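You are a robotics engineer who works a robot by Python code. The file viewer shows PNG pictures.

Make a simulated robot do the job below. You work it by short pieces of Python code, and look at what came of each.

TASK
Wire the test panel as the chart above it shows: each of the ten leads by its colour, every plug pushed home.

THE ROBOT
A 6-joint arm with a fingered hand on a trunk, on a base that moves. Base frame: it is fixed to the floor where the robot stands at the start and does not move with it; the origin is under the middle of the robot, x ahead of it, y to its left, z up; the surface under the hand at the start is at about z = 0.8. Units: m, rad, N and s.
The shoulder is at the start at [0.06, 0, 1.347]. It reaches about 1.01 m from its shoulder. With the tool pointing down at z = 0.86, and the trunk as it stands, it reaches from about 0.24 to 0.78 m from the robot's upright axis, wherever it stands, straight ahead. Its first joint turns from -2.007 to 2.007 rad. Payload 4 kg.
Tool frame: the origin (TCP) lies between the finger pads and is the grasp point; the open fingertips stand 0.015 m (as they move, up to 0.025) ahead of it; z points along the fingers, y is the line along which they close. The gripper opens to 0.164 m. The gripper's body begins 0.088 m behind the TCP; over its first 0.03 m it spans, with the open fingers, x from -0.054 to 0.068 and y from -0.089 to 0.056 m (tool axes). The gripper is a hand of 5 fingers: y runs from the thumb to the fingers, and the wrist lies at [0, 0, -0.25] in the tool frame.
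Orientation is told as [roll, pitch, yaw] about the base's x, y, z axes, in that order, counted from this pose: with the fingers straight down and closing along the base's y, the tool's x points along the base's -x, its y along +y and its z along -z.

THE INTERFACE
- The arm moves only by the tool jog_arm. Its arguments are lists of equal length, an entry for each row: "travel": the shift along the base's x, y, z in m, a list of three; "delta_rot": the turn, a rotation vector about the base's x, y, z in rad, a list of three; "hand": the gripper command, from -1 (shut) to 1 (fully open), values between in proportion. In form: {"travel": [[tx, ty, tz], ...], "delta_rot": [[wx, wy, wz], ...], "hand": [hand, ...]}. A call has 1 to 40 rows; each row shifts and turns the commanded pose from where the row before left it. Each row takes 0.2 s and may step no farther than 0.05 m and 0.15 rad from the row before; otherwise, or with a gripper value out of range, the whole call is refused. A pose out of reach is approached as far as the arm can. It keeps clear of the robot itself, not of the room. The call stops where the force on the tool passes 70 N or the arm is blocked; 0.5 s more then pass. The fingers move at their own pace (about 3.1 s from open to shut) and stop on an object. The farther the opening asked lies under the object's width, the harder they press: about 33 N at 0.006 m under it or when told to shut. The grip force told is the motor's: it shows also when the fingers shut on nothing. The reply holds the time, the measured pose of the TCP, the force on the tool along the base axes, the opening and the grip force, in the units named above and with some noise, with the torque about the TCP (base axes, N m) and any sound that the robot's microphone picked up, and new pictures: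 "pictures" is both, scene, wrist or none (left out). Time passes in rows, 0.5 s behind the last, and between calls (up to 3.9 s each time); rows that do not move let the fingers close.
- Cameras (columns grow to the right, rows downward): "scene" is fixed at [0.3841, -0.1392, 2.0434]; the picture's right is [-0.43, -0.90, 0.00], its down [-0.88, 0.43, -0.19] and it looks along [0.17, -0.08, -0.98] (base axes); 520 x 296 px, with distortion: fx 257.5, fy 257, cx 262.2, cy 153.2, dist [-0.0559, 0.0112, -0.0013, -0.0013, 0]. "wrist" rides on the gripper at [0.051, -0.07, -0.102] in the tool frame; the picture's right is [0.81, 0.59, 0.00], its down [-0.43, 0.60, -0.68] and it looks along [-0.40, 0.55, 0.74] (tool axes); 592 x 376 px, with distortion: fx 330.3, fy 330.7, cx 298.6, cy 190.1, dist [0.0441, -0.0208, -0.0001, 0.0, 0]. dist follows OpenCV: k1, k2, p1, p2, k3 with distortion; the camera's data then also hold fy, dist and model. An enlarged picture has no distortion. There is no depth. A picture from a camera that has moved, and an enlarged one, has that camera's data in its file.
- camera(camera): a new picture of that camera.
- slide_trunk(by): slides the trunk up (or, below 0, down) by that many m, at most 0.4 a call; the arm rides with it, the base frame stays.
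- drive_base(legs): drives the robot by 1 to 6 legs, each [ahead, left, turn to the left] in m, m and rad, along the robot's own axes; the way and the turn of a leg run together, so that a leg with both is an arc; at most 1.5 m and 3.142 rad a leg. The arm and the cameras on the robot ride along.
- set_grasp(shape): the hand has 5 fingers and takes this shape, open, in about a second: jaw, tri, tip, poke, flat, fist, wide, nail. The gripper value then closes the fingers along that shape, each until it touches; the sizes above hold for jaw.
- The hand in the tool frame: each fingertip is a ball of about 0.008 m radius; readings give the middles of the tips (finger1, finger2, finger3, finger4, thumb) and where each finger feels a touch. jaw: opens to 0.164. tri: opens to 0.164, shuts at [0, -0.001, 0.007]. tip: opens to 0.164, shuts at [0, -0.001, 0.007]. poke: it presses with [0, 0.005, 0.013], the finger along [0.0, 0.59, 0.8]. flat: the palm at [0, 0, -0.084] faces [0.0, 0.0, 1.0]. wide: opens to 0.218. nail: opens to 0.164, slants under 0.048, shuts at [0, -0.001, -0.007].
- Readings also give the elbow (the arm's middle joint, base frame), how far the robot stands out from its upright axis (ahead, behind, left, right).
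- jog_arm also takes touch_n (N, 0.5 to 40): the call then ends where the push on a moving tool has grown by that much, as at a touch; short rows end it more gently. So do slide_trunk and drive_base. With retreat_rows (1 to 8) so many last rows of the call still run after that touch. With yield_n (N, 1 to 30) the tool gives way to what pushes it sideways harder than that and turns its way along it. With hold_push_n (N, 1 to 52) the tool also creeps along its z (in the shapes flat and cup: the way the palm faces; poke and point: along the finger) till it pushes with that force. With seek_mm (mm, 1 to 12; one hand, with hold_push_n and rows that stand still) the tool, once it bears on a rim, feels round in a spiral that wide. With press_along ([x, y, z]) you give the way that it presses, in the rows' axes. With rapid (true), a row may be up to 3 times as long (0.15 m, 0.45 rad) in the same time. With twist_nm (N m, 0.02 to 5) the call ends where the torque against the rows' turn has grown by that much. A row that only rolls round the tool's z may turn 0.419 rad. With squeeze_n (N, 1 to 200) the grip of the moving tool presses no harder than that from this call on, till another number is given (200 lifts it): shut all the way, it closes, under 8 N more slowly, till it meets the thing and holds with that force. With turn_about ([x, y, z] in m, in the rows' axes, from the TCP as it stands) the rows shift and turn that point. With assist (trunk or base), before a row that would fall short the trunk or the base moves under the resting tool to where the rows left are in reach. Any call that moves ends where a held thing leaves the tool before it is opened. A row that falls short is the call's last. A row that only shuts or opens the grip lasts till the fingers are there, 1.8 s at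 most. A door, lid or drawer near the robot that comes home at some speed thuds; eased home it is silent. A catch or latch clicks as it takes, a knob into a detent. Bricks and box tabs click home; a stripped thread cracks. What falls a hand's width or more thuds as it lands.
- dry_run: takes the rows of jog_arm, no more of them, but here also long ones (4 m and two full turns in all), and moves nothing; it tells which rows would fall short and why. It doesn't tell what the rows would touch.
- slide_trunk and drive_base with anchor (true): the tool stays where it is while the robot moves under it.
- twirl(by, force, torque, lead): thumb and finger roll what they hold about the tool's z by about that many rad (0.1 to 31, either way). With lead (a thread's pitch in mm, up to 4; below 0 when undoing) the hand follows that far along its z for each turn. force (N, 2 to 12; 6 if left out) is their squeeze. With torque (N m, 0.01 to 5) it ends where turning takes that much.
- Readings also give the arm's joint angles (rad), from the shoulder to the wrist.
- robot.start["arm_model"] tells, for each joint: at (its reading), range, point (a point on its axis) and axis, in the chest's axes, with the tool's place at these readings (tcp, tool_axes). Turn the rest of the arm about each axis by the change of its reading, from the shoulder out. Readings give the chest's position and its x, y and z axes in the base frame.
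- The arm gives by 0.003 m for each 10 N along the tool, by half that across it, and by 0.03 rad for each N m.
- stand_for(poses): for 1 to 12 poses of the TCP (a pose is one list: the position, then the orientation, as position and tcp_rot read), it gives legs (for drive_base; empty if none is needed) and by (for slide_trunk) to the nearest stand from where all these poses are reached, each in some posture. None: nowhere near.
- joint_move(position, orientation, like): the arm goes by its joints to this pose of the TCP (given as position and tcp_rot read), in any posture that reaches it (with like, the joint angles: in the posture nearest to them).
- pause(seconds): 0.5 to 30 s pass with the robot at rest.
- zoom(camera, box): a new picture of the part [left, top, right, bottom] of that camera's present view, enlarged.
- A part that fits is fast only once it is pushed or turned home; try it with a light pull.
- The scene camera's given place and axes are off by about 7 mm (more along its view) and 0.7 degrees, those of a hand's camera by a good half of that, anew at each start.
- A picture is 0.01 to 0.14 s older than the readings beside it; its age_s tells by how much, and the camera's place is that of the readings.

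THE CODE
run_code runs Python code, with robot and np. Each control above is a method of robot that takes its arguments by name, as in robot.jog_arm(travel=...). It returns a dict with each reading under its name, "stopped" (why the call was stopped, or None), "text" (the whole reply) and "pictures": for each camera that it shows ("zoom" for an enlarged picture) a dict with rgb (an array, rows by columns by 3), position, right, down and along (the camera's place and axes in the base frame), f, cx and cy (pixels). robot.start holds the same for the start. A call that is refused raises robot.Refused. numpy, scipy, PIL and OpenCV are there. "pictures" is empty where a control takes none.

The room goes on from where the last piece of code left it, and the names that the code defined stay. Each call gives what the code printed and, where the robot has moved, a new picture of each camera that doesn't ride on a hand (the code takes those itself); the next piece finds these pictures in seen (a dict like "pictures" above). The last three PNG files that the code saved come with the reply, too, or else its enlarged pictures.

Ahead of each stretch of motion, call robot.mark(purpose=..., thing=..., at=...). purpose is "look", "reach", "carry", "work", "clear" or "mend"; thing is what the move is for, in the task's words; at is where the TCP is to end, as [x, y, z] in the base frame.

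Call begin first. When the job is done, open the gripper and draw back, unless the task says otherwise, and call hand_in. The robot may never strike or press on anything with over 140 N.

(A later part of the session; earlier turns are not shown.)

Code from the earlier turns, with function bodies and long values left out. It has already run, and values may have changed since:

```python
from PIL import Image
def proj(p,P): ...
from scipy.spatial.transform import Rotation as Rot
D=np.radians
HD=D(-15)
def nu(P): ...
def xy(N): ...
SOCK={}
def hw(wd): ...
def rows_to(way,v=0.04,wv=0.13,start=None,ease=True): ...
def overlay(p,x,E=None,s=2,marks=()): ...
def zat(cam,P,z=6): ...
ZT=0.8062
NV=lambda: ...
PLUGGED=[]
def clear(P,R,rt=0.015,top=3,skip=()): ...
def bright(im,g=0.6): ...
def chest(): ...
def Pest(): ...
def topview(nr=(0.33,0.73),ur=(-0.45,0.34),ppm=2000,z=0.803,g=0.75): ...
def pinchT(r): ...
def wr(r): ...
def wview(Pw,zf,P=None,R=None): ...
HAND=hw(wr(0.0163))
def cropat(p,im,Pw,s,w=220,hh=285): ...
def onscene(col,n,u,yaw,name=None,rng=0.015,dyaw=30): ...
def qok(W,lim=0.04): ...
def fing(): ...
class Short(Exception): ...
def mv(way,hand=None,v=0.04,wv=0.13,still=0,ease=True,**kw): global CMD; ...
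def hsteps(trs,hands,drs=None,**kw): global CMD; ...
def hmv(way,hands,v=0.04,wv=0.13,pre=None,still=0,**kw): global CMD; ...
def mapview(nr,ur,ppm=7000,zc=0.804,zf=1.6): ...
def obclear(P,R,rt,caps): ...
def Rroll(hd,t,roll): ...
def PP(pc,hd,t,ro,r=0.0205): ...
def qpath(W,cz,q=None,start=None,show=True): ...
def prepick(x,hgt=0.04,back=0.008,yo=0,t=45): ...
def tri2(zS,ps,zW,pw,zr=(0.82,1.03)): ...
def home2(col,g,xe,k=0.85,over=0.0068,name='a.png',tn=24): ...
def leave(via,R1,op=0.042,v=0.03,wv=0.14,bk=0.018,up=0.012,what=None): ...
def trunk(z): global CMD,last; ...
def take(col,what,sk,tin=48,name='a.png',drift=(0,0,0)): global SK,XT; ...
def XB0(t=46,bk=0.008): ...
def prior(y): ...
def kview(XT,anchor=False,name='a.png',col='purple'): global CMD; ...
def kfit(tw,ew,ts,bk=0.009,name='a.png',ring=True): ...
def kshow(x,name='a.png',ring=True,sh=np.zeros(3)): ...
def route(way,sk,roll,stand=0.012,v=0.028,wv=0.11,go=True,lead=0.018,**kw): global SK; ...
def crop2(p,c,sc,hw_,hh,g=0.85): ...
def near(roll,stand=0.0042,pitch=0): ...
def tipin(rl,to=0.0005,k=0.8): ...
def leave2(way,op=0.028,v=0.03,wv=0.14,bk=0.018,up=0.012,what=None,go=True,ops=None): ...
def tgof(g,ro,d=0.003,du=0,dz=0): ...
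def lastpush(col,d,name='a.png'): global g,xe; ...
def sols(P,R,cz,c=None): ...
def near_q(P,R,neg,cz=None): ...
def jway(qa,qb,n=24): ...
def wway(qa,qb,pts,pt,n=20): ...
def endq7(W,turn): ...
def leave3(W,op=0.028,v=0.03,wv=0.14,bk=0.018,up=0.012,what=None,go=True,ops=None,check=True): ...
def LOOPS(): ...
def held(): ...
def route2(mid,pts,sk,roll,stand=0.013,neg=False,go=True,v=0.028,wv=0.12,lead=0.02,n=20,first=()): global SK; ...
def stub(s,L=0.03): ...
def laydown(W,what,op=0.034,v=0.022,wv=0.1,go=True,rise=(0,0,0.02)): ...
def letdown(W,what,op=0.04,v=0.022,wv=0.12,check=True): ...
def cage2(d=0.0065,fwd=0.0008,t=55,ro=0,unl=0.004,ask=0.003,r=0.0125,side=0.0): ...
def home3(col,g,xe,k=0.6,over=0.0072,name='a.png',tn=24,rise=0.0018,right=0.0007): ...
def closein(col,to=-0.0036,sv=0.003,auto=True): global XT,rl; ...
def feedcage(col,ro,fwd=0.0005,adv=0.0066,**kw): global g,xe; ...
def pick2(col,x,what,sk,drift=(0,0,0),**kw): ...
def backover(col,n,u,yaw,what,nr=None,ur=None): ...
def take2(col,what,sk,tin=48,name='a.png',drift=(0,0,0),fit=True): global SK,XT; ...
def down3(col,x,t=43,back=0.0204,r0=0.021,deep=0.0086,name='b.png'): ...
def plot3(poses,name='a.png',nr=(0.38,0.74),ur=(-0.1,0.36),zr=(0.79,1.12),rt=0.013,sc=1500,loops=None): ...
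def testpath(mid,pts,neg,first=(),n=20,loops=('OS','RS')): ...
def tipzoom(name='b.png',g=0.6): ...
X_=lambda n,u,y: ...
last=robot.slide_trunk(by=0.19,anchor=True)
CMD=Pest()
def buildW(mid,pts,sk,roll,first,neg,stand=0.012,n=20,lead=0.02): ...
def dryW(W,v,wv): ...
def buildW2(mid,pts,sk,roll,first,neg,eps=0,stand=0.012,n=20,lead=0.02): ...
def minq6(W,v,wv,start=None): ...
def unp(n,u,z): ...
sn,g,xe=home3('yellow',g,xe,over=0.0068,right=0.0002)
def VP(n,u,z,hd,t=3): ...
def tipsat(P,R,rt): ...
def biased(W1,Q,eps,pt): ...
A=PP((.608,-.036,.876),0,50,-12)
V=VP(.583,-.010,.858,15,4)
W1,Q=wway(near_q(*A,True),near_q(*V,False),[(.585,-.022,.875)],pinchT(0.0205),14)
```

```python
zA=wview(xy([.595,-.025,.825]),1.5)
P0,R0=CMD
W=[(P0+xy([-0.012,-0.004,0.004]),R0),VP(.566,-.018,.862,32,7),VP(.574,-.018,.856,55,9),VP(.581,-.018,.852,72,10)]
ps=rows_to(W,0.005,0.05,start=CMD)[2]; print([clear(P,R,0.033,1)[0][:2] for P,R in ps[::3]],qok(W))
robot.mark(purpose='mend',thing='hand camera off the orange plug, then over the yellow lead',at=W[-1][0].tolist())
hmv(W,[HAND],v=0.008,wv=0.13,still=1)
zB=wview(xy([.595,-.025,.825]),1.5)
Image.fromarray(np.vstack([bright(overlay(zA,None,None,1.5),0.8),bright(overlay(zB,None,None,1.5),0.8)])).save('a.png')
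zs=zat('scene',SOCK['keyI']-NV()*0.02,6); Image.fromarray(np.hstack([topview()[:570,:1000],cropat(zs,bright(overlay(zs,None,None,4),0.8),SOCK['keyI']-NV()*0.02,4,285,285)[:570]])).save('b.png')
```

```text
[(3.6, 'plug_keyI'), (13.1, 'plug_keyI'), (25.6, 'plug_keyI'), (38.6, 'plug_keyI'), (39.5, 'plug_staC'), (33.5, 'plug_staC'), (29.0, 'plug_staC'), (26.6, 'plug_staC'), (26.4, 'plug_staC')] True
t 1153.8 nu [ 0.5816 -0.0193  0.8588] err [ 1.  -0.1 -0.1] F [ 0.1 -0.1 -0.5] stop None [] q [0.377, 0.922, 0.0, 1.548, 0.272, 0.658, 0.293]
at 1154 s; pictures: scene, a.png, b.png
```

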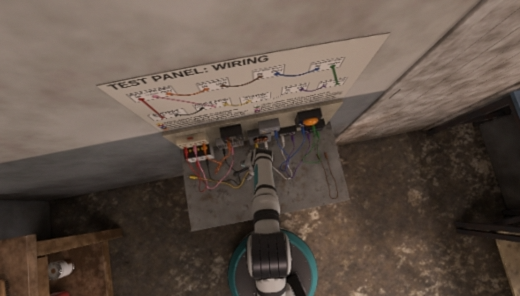

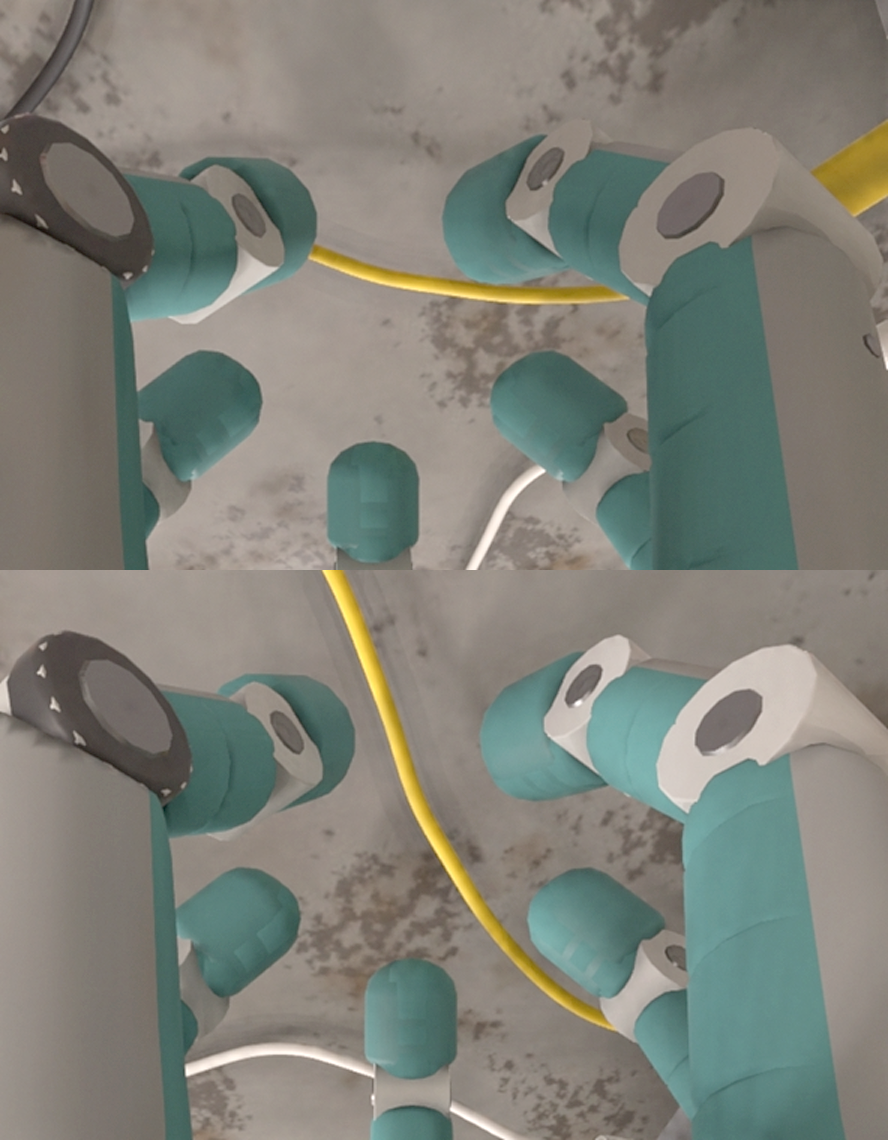

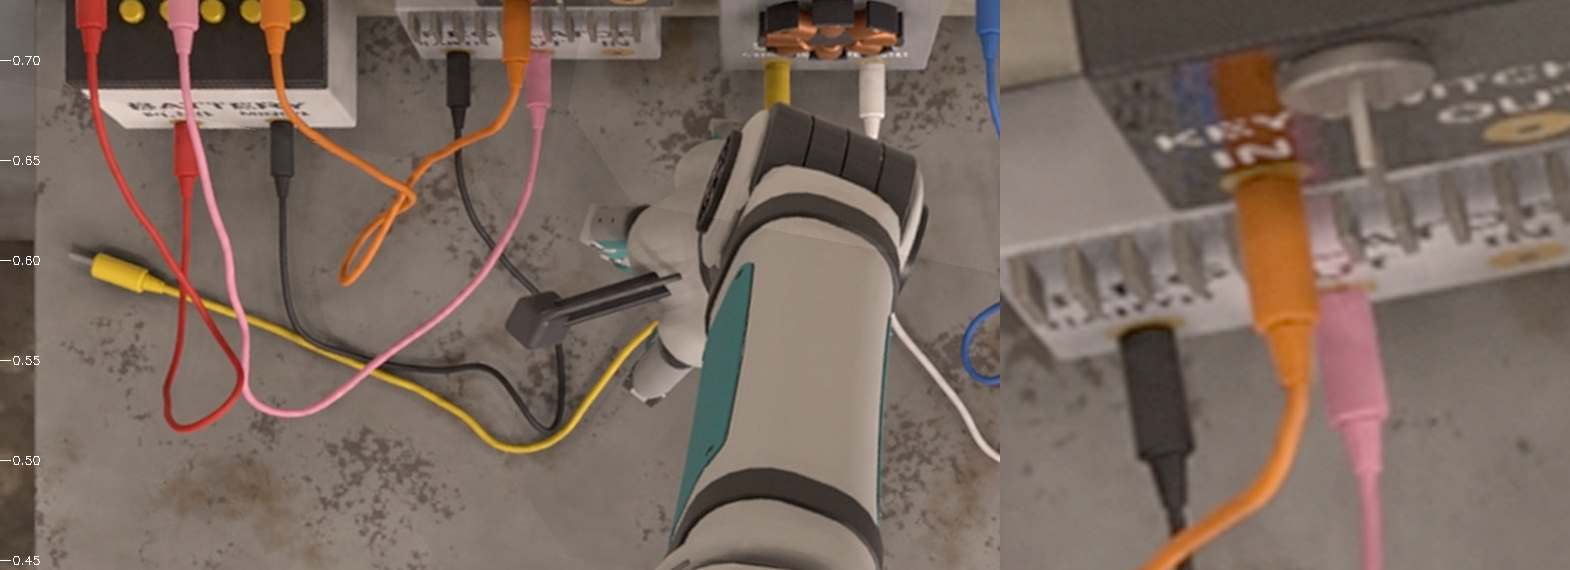

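```python
def ray_(p,uv): d=p['along']+p['right']*(uv[0]-p['cx'])/p['f']+p['down']*(uv[1]-p['cy'])/p['f']; return d
def atz(p,uv,z): d=ray_(p,uv); return p['position']+d*(z-p['position'][2])/d[2]
def ymask(p): im=p['rgb'].astype(float); return (im[...,0]-im[...,2]>70)&(im[...,1]-im[...,2]>55)
mA,mB=ymask(zA),ymask(zB)
cA=np.array([(c,np.nonzero(mA[:,c])[0].mean()) for c in range(212,412) if mA[:,c].sum()>3])
cB=np.array([(np.nonzero(mB[r])[0].mean(),r) for r in range(2,300,15) if mB[r].sum()>3])
CP=[]
for uv in cB:
    zz=np.arange(0.798,0.85,0.0005); q=proj(zA,np.array([atz(zB,uv,z) for z in zz])); d=np.linalg.norm(q[:,None]-cA[None],axis=2).min(1); i=d.argmin()
    if d[i]<1.5: CP.append(nu(atz(zB,uv,zz[i]))); print(np.round(CP[-1],4),round(d[i],2))
print(tipsat(*VP(.581,-.018,.817,72,10),0.032).tolist())
```

```text
[ 0.5779 -0.0058  0.823 ] 0.1
[ 0.5807 -0.0096  0.8245] 0.57
[ 0.5838 -0.0137  0.8255] 0.3
[ 0.5877 -0.018   0.826 ] 0.25
[ 0.5919 -0.0219  0.8275] 0.16
[ 0.5961 -0.0258  0.829 ] 0.37
[ 0.6005 -0.0296  0.831 ] 0.2
[ 0.6055 -0.0336  0.8325] 0.31
[ 0.6111 -0.0377  0.834 ] 0.31
[ 0.6174 -0.0421  0.835 ] 0.43
[[0.591, 0.012, 0.823], [0.613, -0.018, 0.819], [0.591, -0.048, 0.813], [0.555, -0.036, 0.813], [0.555, 0.001, 0.819]]
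at 1154 s; pictures: none, as the robot has not moved
```

```python
W=[VP(.581,-.018,.83,72,10),VP(.579,-.018,.8158,72,10),VP(.555,-.018,.8155,72,10),VP(.49,-.010,.8155,72,10)]
robot.mark(purpose='work',thing='draw the yellow lead out from under the loops',at=VP(.362,.03,.8155,72,10)[0].tolist())
mv(W,v=0.008,wv=0.1,touch_n=4); fing()
p=robot.camera(camera='wrist')['pictures']['wrist']; Image.fromarray(bright(overlay(p,None,None,2),0.8)).save('a.png'); Image.fromarray(topview()).save('b.png')
```

```text
t 1159.2 nu [ 0.4896 -0.0106  0.8203] err [-0.1  0.6 -2. ] F [-0.6  0.5  0.2] stop None []
r [31.8 32.3 31.9 31.8 33.5] z [6.5 6.5 6.1 6.1 6.2] pair gap 37.4 w 0.0508 g 0.1 touch(fwd,left,up)
at 1160 s; pictures: scene, a.png, b.png
```

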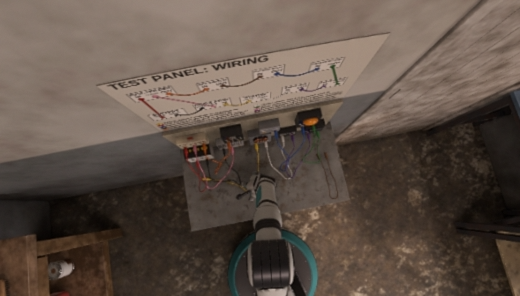

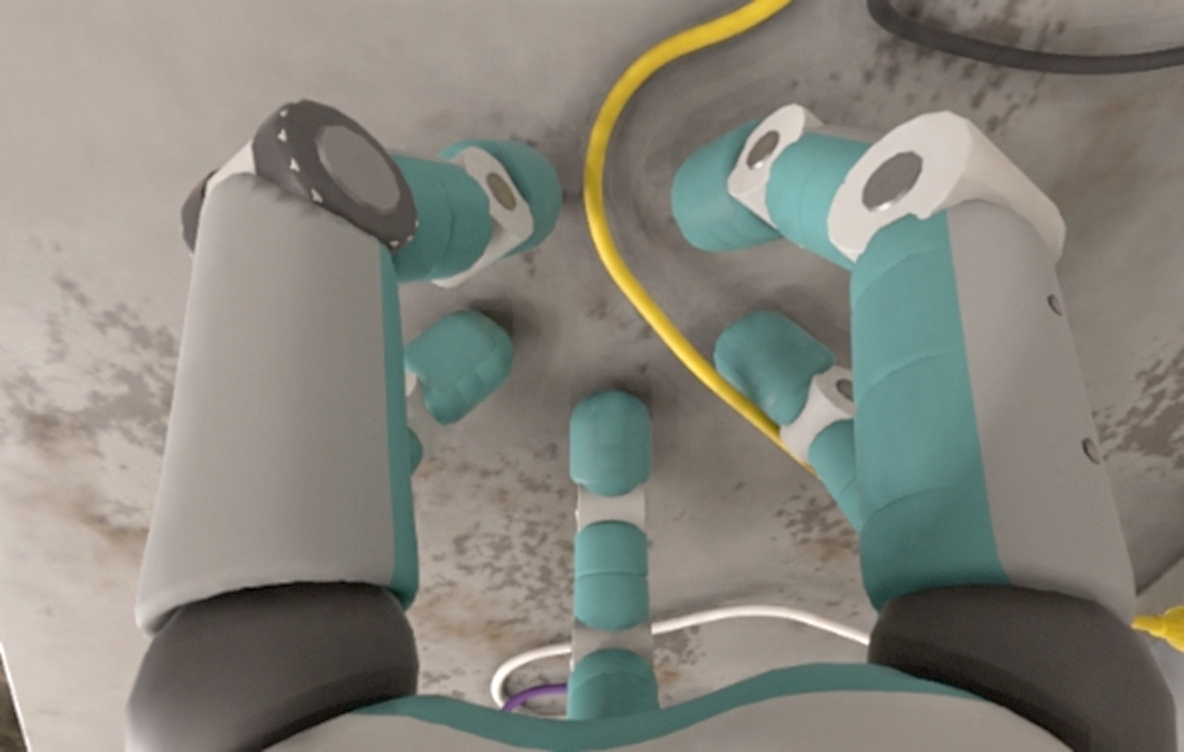

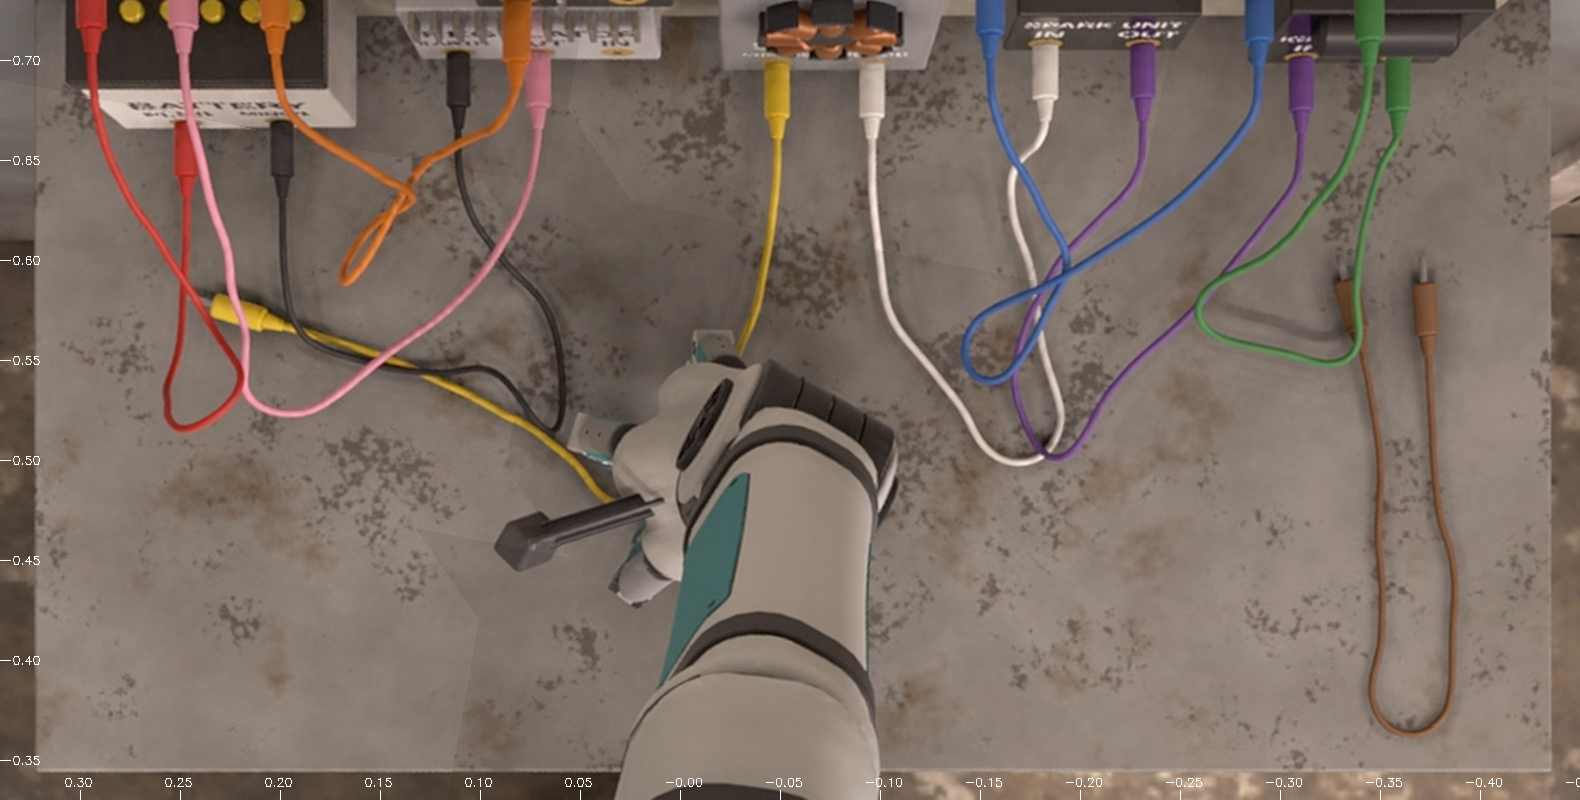

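```python
t_=np.array(last['fingertips']); Pe,Re=Pest(); TP=Pe+t_@Re.T; print(np.round(nu(TP),4))
z=wview(TP[1],3.0); Image.fromarray(bright(overlay(z,None,None,1.5),0.8)).save('a.png')
m=ymask(z); im=z['rgb'].astype(float); yv=(im[...,0]+im[...,1])/2-im[...,2]
for r in range(10,370,24):
    c=np.nonzero(m[r])[0]
    if len(c)<5 or m[min(r+6,375)].sum()<5 or m[r-6].sum()<5: continue
    sl=(np.nonzero(m[r+6])[0].mean()-np.nonzero(m[r-6])[0].mean())/12; w=len(c)/np.hypot(1,sl); uv=(c.mean(),r)
    print(r,round(w,1),[ (np.round(nu(atz(z,uv,zz))[:2],3).tolist(),round(w/z['f']*((atz(z,uv,zz)-z['position'])@z['along'])*1000,2),round(np.linalg.norm(atz(z,uv,zz)-TP[1])*1000,1)) for zz in (0.803,0.812,0.821)])
```

```text
[[ 0.5     0.0202  0.8192]
 [ 0.5224 -0.0096  0.8157]
 [ 0.4999 -0.0396  0.8101]
 [ 0.4644 -0.0279  0.81  ]
 [ 0.4633  0.0104  0.8159]]
10 25.0 [([0.483, 0.004], np.float64(3.63), np.float64(43.4)), ([0.481, 0.007], np.float64(3.4), np.float64(44.6)), ([0.479, 0.01], np.float64(3.16), np.float64(47.8))]
34 24.9 [([0.486, 0.001], np.float64(3.68), np.float64(40.3)), ([0.483, 0.004], np.float64(3.44), np.float64(41.5)), ([0.481, 0.008], np.float64(3.2), np.float64(44.8))]
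58 24.6 [([0.488, -0.002], np.float64(3.7), np.float64(37.0)), ([0.486, 0.001], np.float64(3.46), np.float64(38.0)), ([0.484, 0.005], np.float64(3.21), np.float64(41.5))]
82 24.8 [([0.492, -0.005], np.float64(3.79), np.float64(33.2)), ([0.489, -0.002], np.float64(3.54), np.float64(34.1)), ([0.487, 0.002], np.float64(3.29), np.float64(37.7))]
106 23.8 [([0.496, -0.009], np.float64(3.7), np.float64(29.2)), ([0.493, -0.005], np.float64(3.46), np.float64(29.7)), ([0.491, -0.001], np.float64(3.22), np.float64(33.5))]
130 23.8 [([0.501, -0.012], np.float64(3.76), np.float64(25.3)), ([0.498, -0.008], np.float64(3.52), np.float64(25.2)), ([0.495, -0.003], np.float64(3.27), np.float64(29.1))]
154 24.6 [([0.505, -0.015], np.float64(3.96), np.float64(21.9)), ([0.502, -0.011], np.float64(3.7), np.float64(20.7)), ([0.499, -0.006], np.float64(3.44), np.float64(24.6))]
178 24.1 [([0.51, -0.018], np.float64(3.95), np.float64(19.6)), ([0.507, -0.014], np.float64(3.69), np.float64(16.7)), ([0.503, -0.009], np.float64(3.43), np.float64(20.1))]
202 24.3 [([0.516, -0.022], np.float64(4.06), np.float64(18.9)), ([0.512, -0.017], np.float64(3.8), np.float64(13.6)), ([0.508, -0.012], np.float64(3.53), np.float64(15.9))]
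226 24.7 [([0.522, -0.025], np.float64(4.22), np.float64(20.3)), ([0.517, -0.02], np.float64(3.94), np.float64(12.5)), ([0.513, -0.015], np.float64(3.67), np.float64(12.4))]
250 22.6 [([0.528, -0.029], np.float64(3.93), np.float64(23.8)), ([0.523, -0.024], np.float64(3.67), np.float64(14.5)), ([0.518, -0.018], np.float64(3.41), np.float64(11.0))]
274 21.7 [([0.535, -0.033], np.float64(3.85), np.float64(29.2)), ([0.53, -0.027], np.float64(3.6), np.float64(19.3)), ([0.524, -0.022], np.float64(3.35), np.float64(13.2))]
298 16.3 [([0.542, -0.037], np.float64(2.95), np.float64(35.6)), ([0.536, -0.031], np.float64(2.76), np.float64(25.4)), ([0.53, -0.025], np.float64(2.57), np.float64(18.0))]
322 11.8 [([0.549, -0.041], np.float64(2.18), np.float64(42.8)), ([0.543, -0.035], np.float64(2.04), np.float64(32.4)), ([0.536, -0.029], np.float64(1.9), np.float64(24.1))]
at 1160 s; pictures: a.png
```

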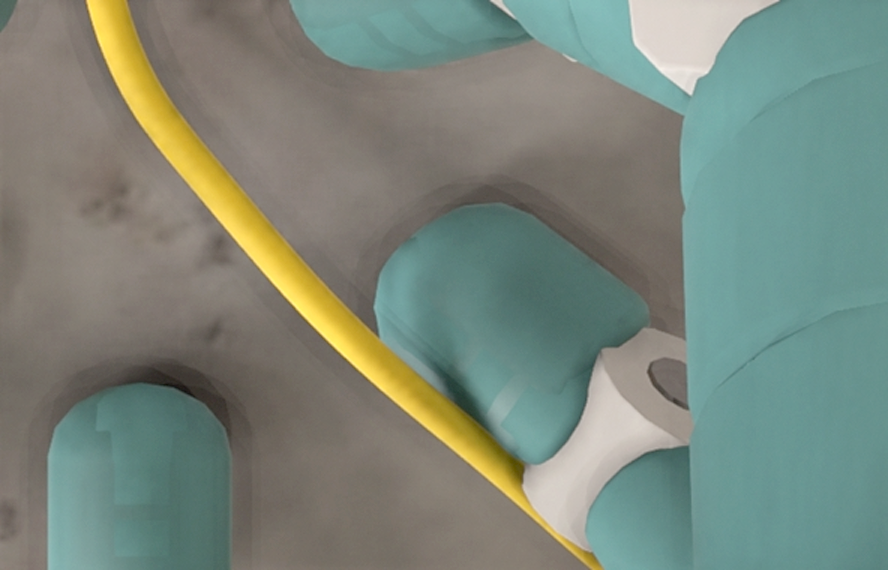

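```python
W=[VP(.45,-.002,.8148,72,7),VP(.395,.022,.8142,72,5)]
mv(W,v=0.008,wv=0.1,touch_n=4); fing()
p=robot.camera(camera='wrist')['pictures']['wrist']; Image.fromarray(bright(overlay(p,None,None,2),0.8)).save('a.png'); Image.fromarray(topview()).save('b.png')
```

```text
t 1164.1 nu [0.3957 0.0215 0.8202] err [ 0.9  0.1 -1. ] F [-1.3  1.   0.6] stop None []
r [31.8 32.3 31.9 31.8 33.5] z [6.5 6.5 6.1 6.1 6.2] pair gap 37.4 w 0.0508 g 0.0 touch(fwd,left,up)
at 1164 s; pictures: scene, a.png, b.png
```

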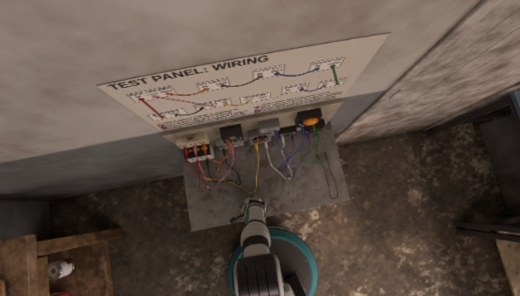

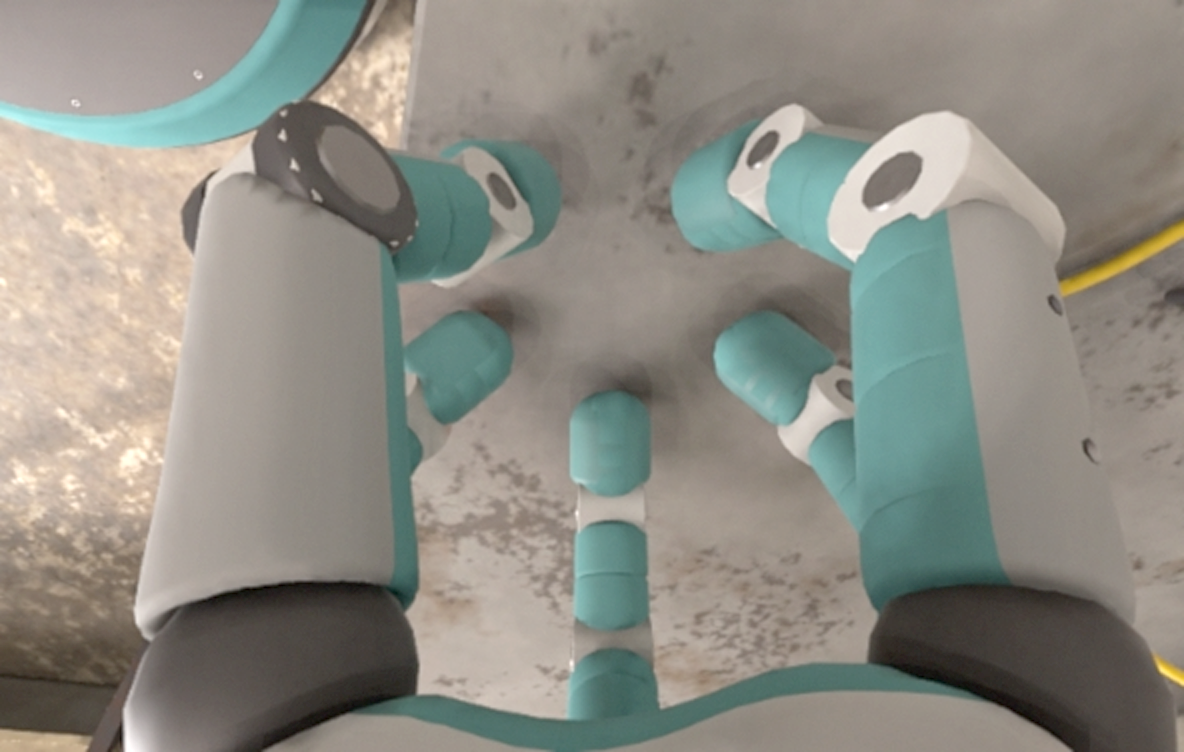

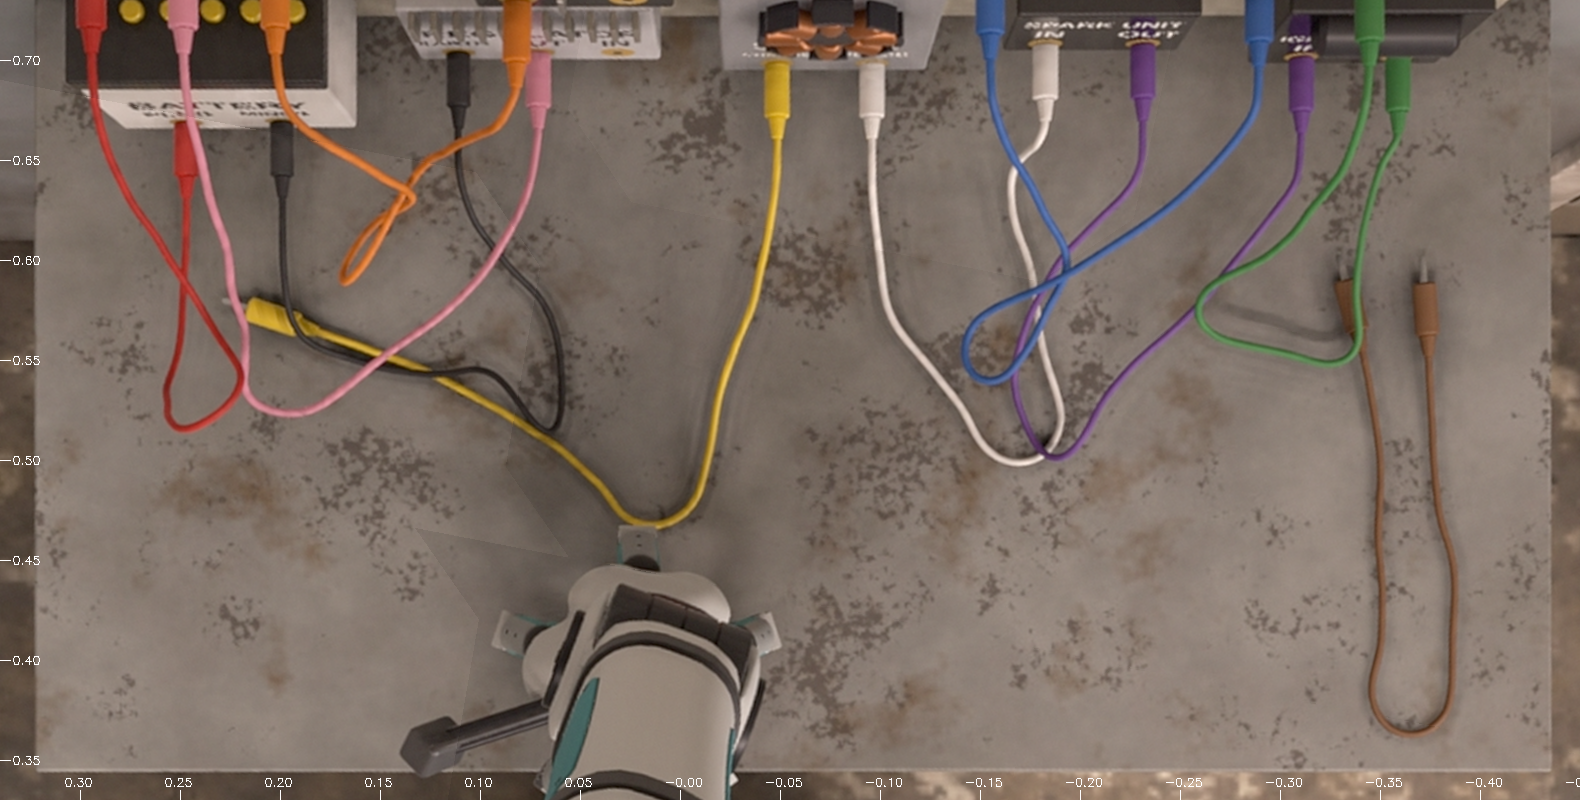

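```python
RT=0.036; F2=np.array([RT*np.cos(D(54)),RT*np.sin(D(54)),0.0065])
def FP(n,u,z,hd=72,ro=12,t=0): R=Rroll(hd,t,ro); return xy([n,u,z])-R@F2,R
P,R=FP(.513,.037,.808); print(tipsat(P,R,RT).tolist(),clear(P,R,RT,3,skip=('table',)),[(k,obclear(P,R,RT,S)) for k,S in LOOPS().items() if k in('OS','PS','KS','RS')],np.round(sols(P,R,chest()[2])[0],2))
for p_ in ((.44,.03),(.405,-.01),(.402,-.08)): print(np.round(sols(*FP(*p_,.808),chest()[2])[0],2))
print(wr(RT)); plot3([FP(.513,.037,.808)],ur=(-0.15,0.3),rt=RT)
zs=zat('scene',xy([.52,.07,.805]),6); Image.fromarray(bright(overlay(zs,None,None,3),0.8)).save('b.png')
```

```text
[[0.489, 0.071, 0.815], [0.513, 0.037, 0.808], [0.488, 0.003, 0.81], [0.449, 0.015, 0.819], [0.449, 0.058, 0.822]] [(67.4, 'keyk', 'wrist'), (73.1, 'plug_keyI', 'wrist'), (90.7, 'key', 'wrist')] [('OS', (46.5, 'f1.2')), ('KS', (17.4, 'f2.0')), ('RS', (93.9, 'cam')), ('PS', (45.7, 'f1.2'))] [0.24 0.93 0.   1.68 0.1  0.73 0.56]
[0.26 0.82 0.   1.94 0.12 0.58 0.52]
[0.35 0.78 0.   2.05 0.09 0.52 0.45]
[0.5  0.79 0.   2.02 0.02 0.54 0.35]
0.055999999999999994
at 1164 s; pictures: a.png, b.png
```

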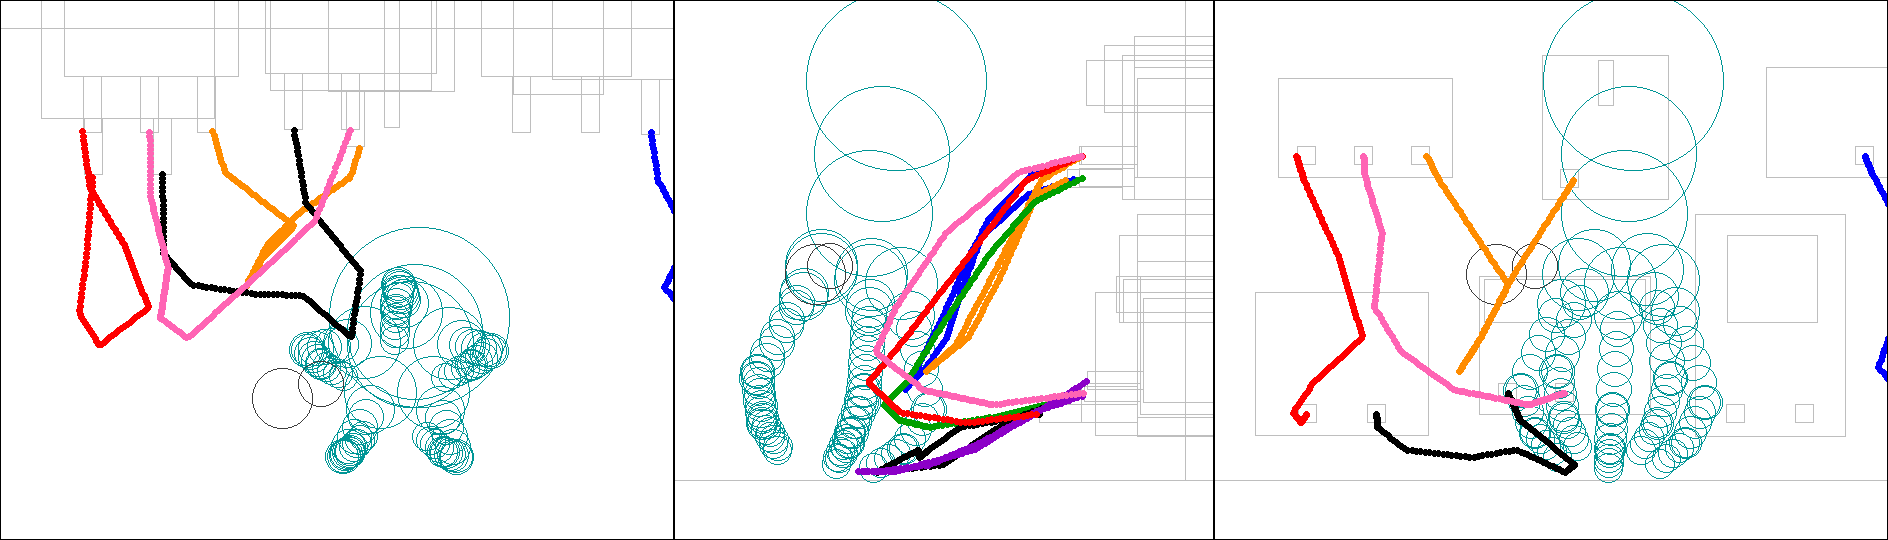

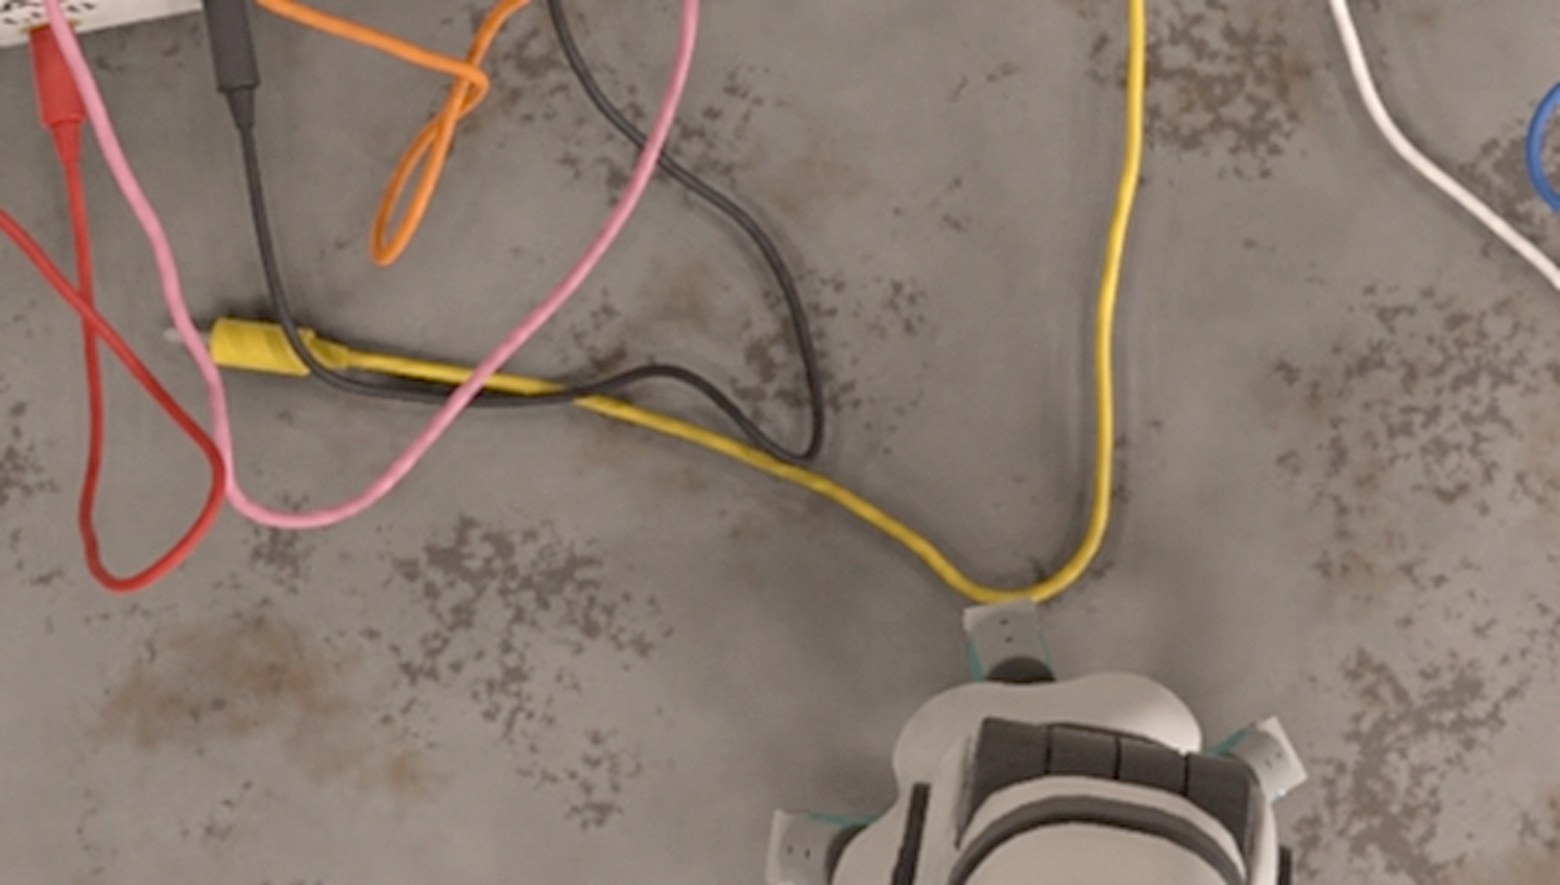

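```python
FP_=lambda n,u,z:FP(n,u,z,72,16,-5)
print(tipsat(*FP_(.513,.037,.808),RT).tolist(),clear(*FP_(.513,.037,.83),RT,2,skip=('table',)))
W=[VP(.405,.024,.828,72,3),FP(.475,.032,.83,72,10,-2),FP_(.511,.037,.824),FP_(.513,.037,.8135)]
robot.mark(purpose='mend',thing='hook the yellow lead again',at=W[-1][0].tolist())
hmv(W,[hw(wr(RT))],v=0.02,wv=0.1)
hsteps([[0,0,-0.0015]]*6,[HAND]*6,touch_n=1.8); fing()
Pe,Re=Pest(); print(np.round(nu(Pe+np.array(last['fingertips'])@Re.T),4))
p=robot.camera(camera='wrist')['pictures']['wrist']; Image.fromarray(bright(overlay(p,None,None,2),0.8)).save('a.png')
```

```text
[[0.489, 0.071, 0.815], [0.513, 0.037, 0.808], [0.489, 0.002, 0.814], [0.451, 0.015, 0.826], [0.45, 0.057, 0.826]] [(42.9, 'keyk', 'wrist'), (61.2, 'plug_keyI', 'wrist')]
t 1165.8 nu [0.4809 0.0371 0.829 ] err [ 0.5  0.6 -1.1] F [-0.4 -0.7 -1.6] stop None [] q [0.211, 0.96, 0.0, 1.6, 0.014, 0.869, 0.642]
t 1167.4 nu [0.4804 0.0367 0.8241] F [1.  0.2 1. ] stop stopped in row 5: the force on the tool changed by as much a []
r [35.9 35.6 36.2 35.  35.1] z [6.  5.7 5.7 6.2 5.8] pair gap 42.0 w 0.0564 g 0.0 touch(fwd,left,up) 2:[ 34.2 -32.   19.5]
[[0.4893 0.0709 0.8151]
 [0.5129 0.0372 0.8086]
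 [0.4901 0.0025 0.8153]
 [0.4517 0.0157 0.8261]
 [0.4512 0.0569 0.8266]]
at 1167 s; pictures: scene, a.png
```

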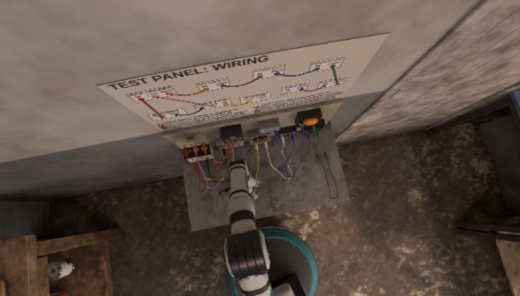

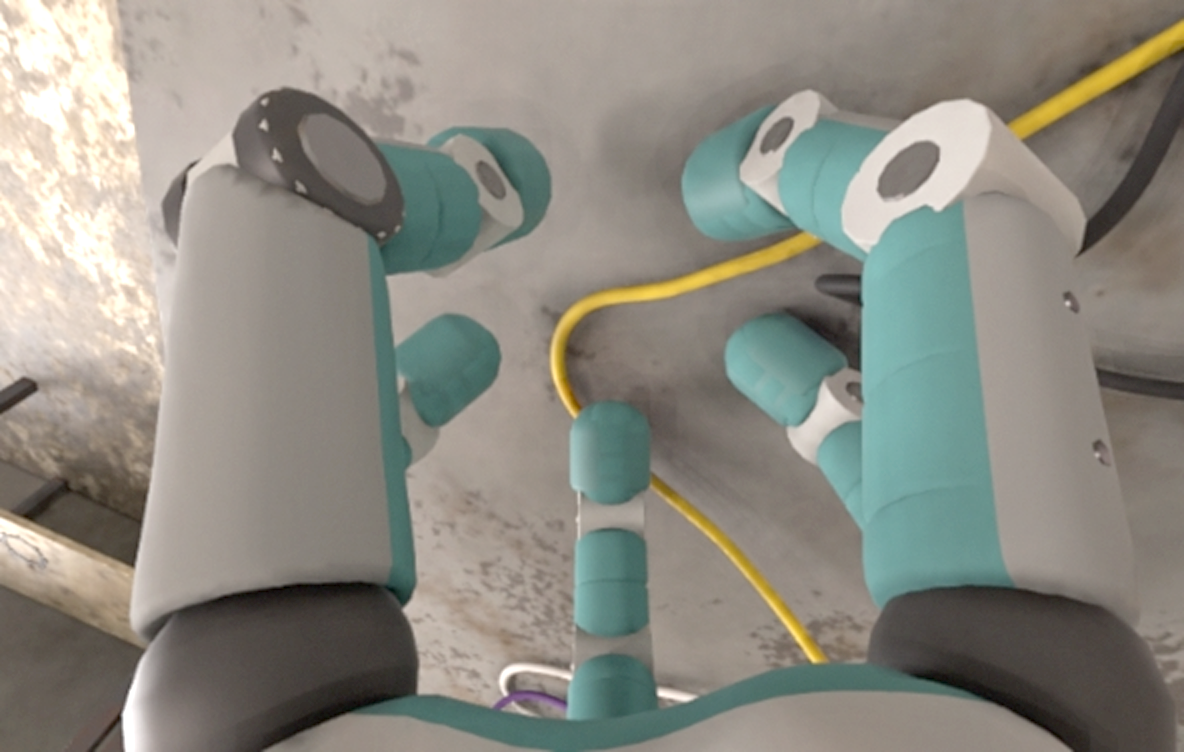

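```python
robot.mark(purpose='work',thing='draw the yellow lead out from under the loops',at=(CMD[0]+xy([-0.11,-0.11,0])).tolist())
P0,R0=CMD
mv([(P0+xy([-0.016,0.005,-0.0004]),R0),(P0+xy([-0.06,0.004,-0.0004]),R0),(P0+xy([-0.09,-0.016,-0.0004]),R0)],v=0.007,touch_n=5.5); fing()
Pe,Re=Pest(); print(np.round(nu(Pe+np.array(last['fingertips'])@Re.T)[1],4))
p=robot.camera(camera='wrist')['pictures']['wrist']; Image.fromarray(bright(overlay(p,None,None,2),0.8)).save('a.png'); Image.fromarray(topview()).save('b.png')
```

```text
t 1171.8 nu [0.3907 0.0207 0.8248] err [ 0.3 -0.   1.1] F [ 3.6 -0.1  2.8] stop None []
r [35.9 38.3 36.2 35.  35.1] z [6.  7.3 5.7 6.2 5.8] pair gap 42.0 w 0.0569 g 0.0 touch(fwd,left,up) 2:[ 36.2 -34.9  21.5]
[0.4254 0.0214 0.8071]
at 1172 s; pictures: scene, a.png, b.png
```

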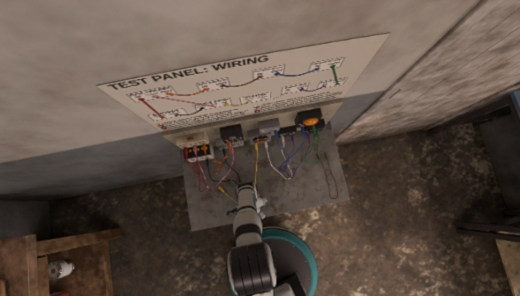

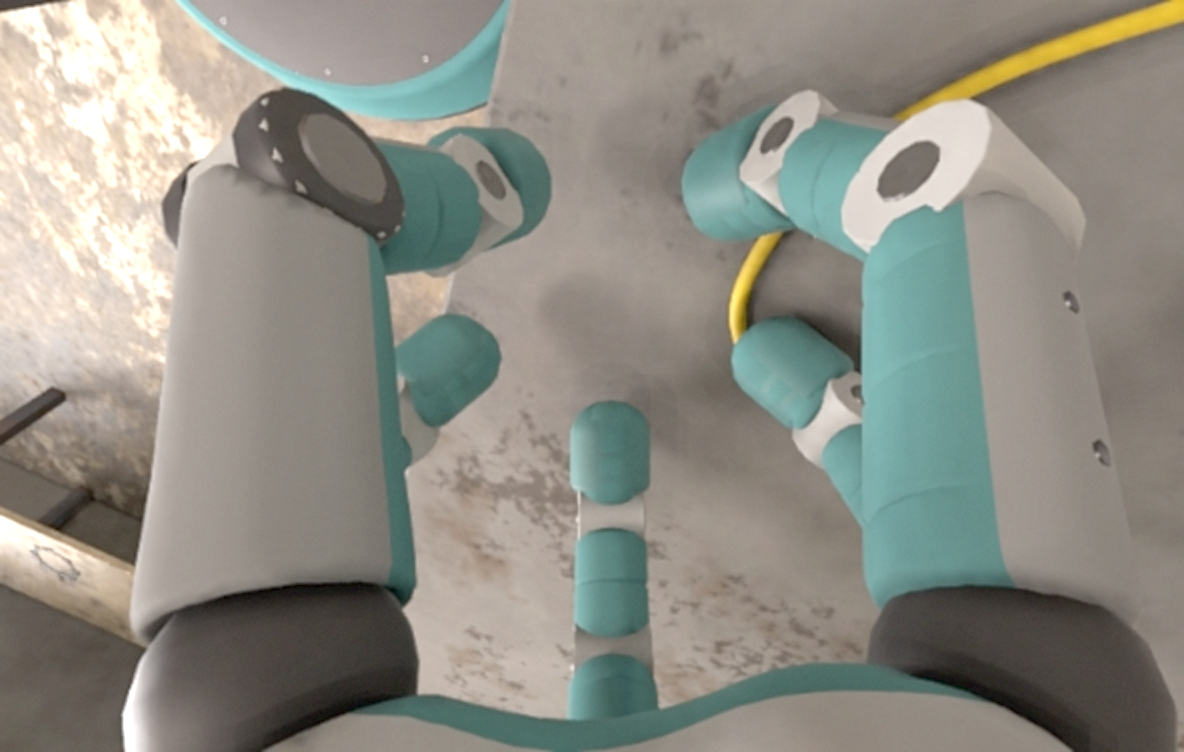

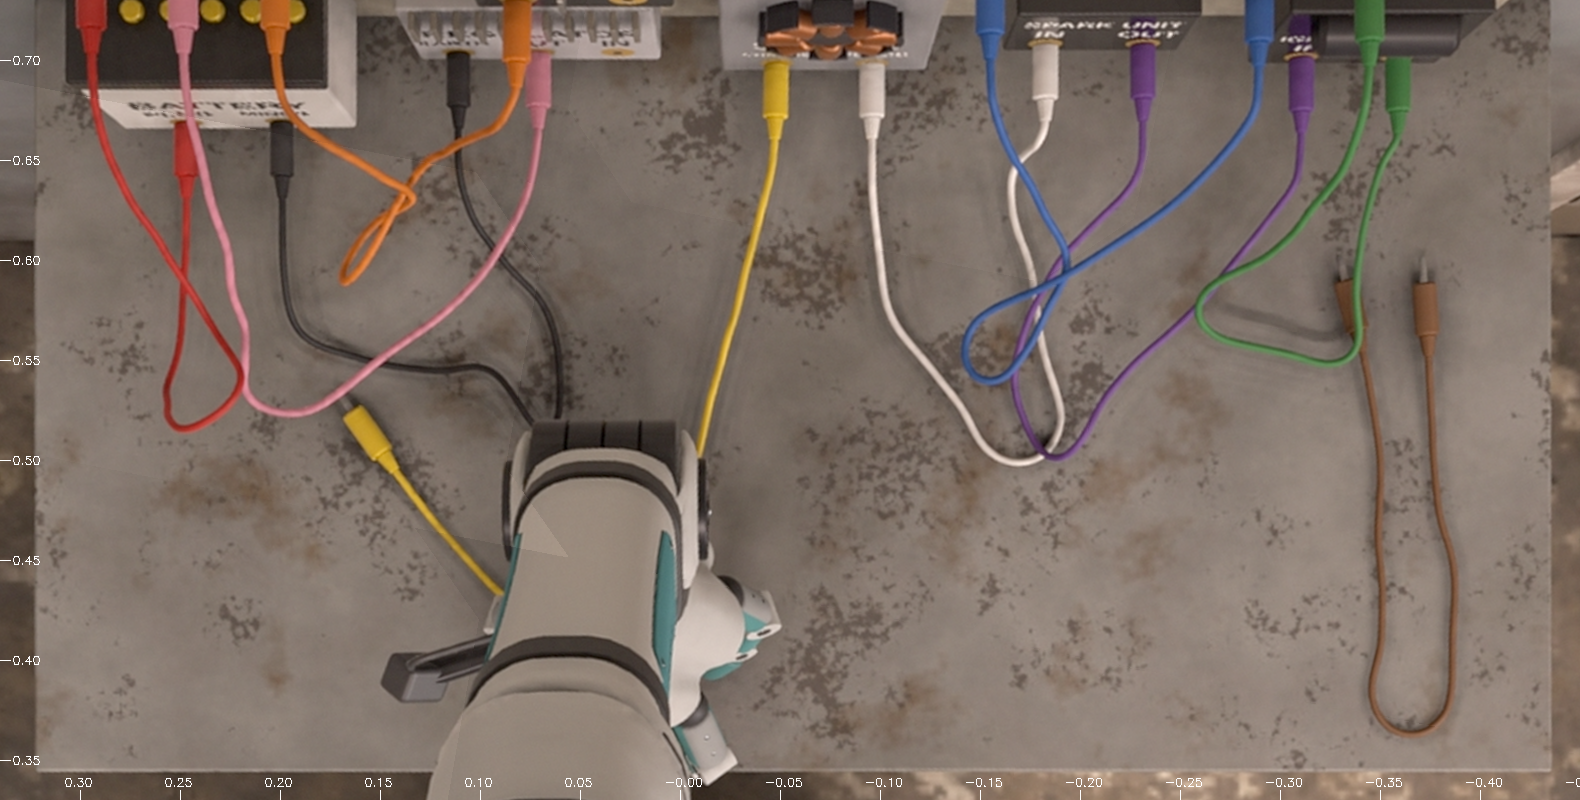

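```python
P0,R0=CMD
xg=np.r_[xy([.513,.157,ZT]),HD+D(38),0]; B=prepick(xg,0.024,0.026,0,43)
W=[(P0+xy([0.006,0,0.004]),R0),(P0+xy([0.012,0.004,0.024]),R0),PP((.43,.075,.85),58,22,4),B]
qpath(W,chest()[2]); ps=rows_to(W,0.01,0.1,start=CMD)[2]; print([(k,min(obclear(P,R,0.025,S) for P,R in ps)) for k,S in LOOPS().items() if k in('OS','PS','KS','RS')])
print(np.round(sols(*prepick(xg,0,0,0,43),chest()[2])[0],2))
robot.mark(purpose='reach',thing='second yellow plug',at=B[0].tolist())
hmv(W,[HAND,HAND,HAND,hw(0.04),hw(0.028)],v=0.018,wv=0.12,still=1)
xy1,_=onscene('yellow',.513,.157,38,'a.png',rng=0.015,dyaw=25); Image.fromarray(topview()).save('b.png')
```

```text
[0.24 0.83 0.   1.91 0.   0.69 0.62] min|q6| 0.69
    [0.23 0.79 0.   1.91 0.01 0.73 0.63] min|q6| 0.71
    [ 0.29  0.68  0.    2.15  1.13  0.41 -0.23] min|q6| 0.41
    [ 0.21  0.81  0.    2.23  2.45  0.67 -1.17] min|q6| 0.4
[('OS', (37.3, 'f1.1')), ('KS', (38.2, 'f2.0')), ('RS', (51.7, 'f1.1')), ('PS', (15.9, 'f1.1'))]
[ 0.17  0.9   0.    2.13  2.48  0.66 -1.16]
t 1174.8 nu [0.4838 0.1331 0.8481] err [1.5 0.2 0.7] F [-0.6  0.8  0.9] stop None [] q [0.215, 0.812, 0.0, 2.227, 2.436, 0.667, -1.159]
yellow nu [0.5151 0.1585 0.8065] yaw 59.8 [53] 0.47 [0.1 0.1 0.4 0.5 1.7]
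at 1175 s; pictures: scene, a.png, b.png
```

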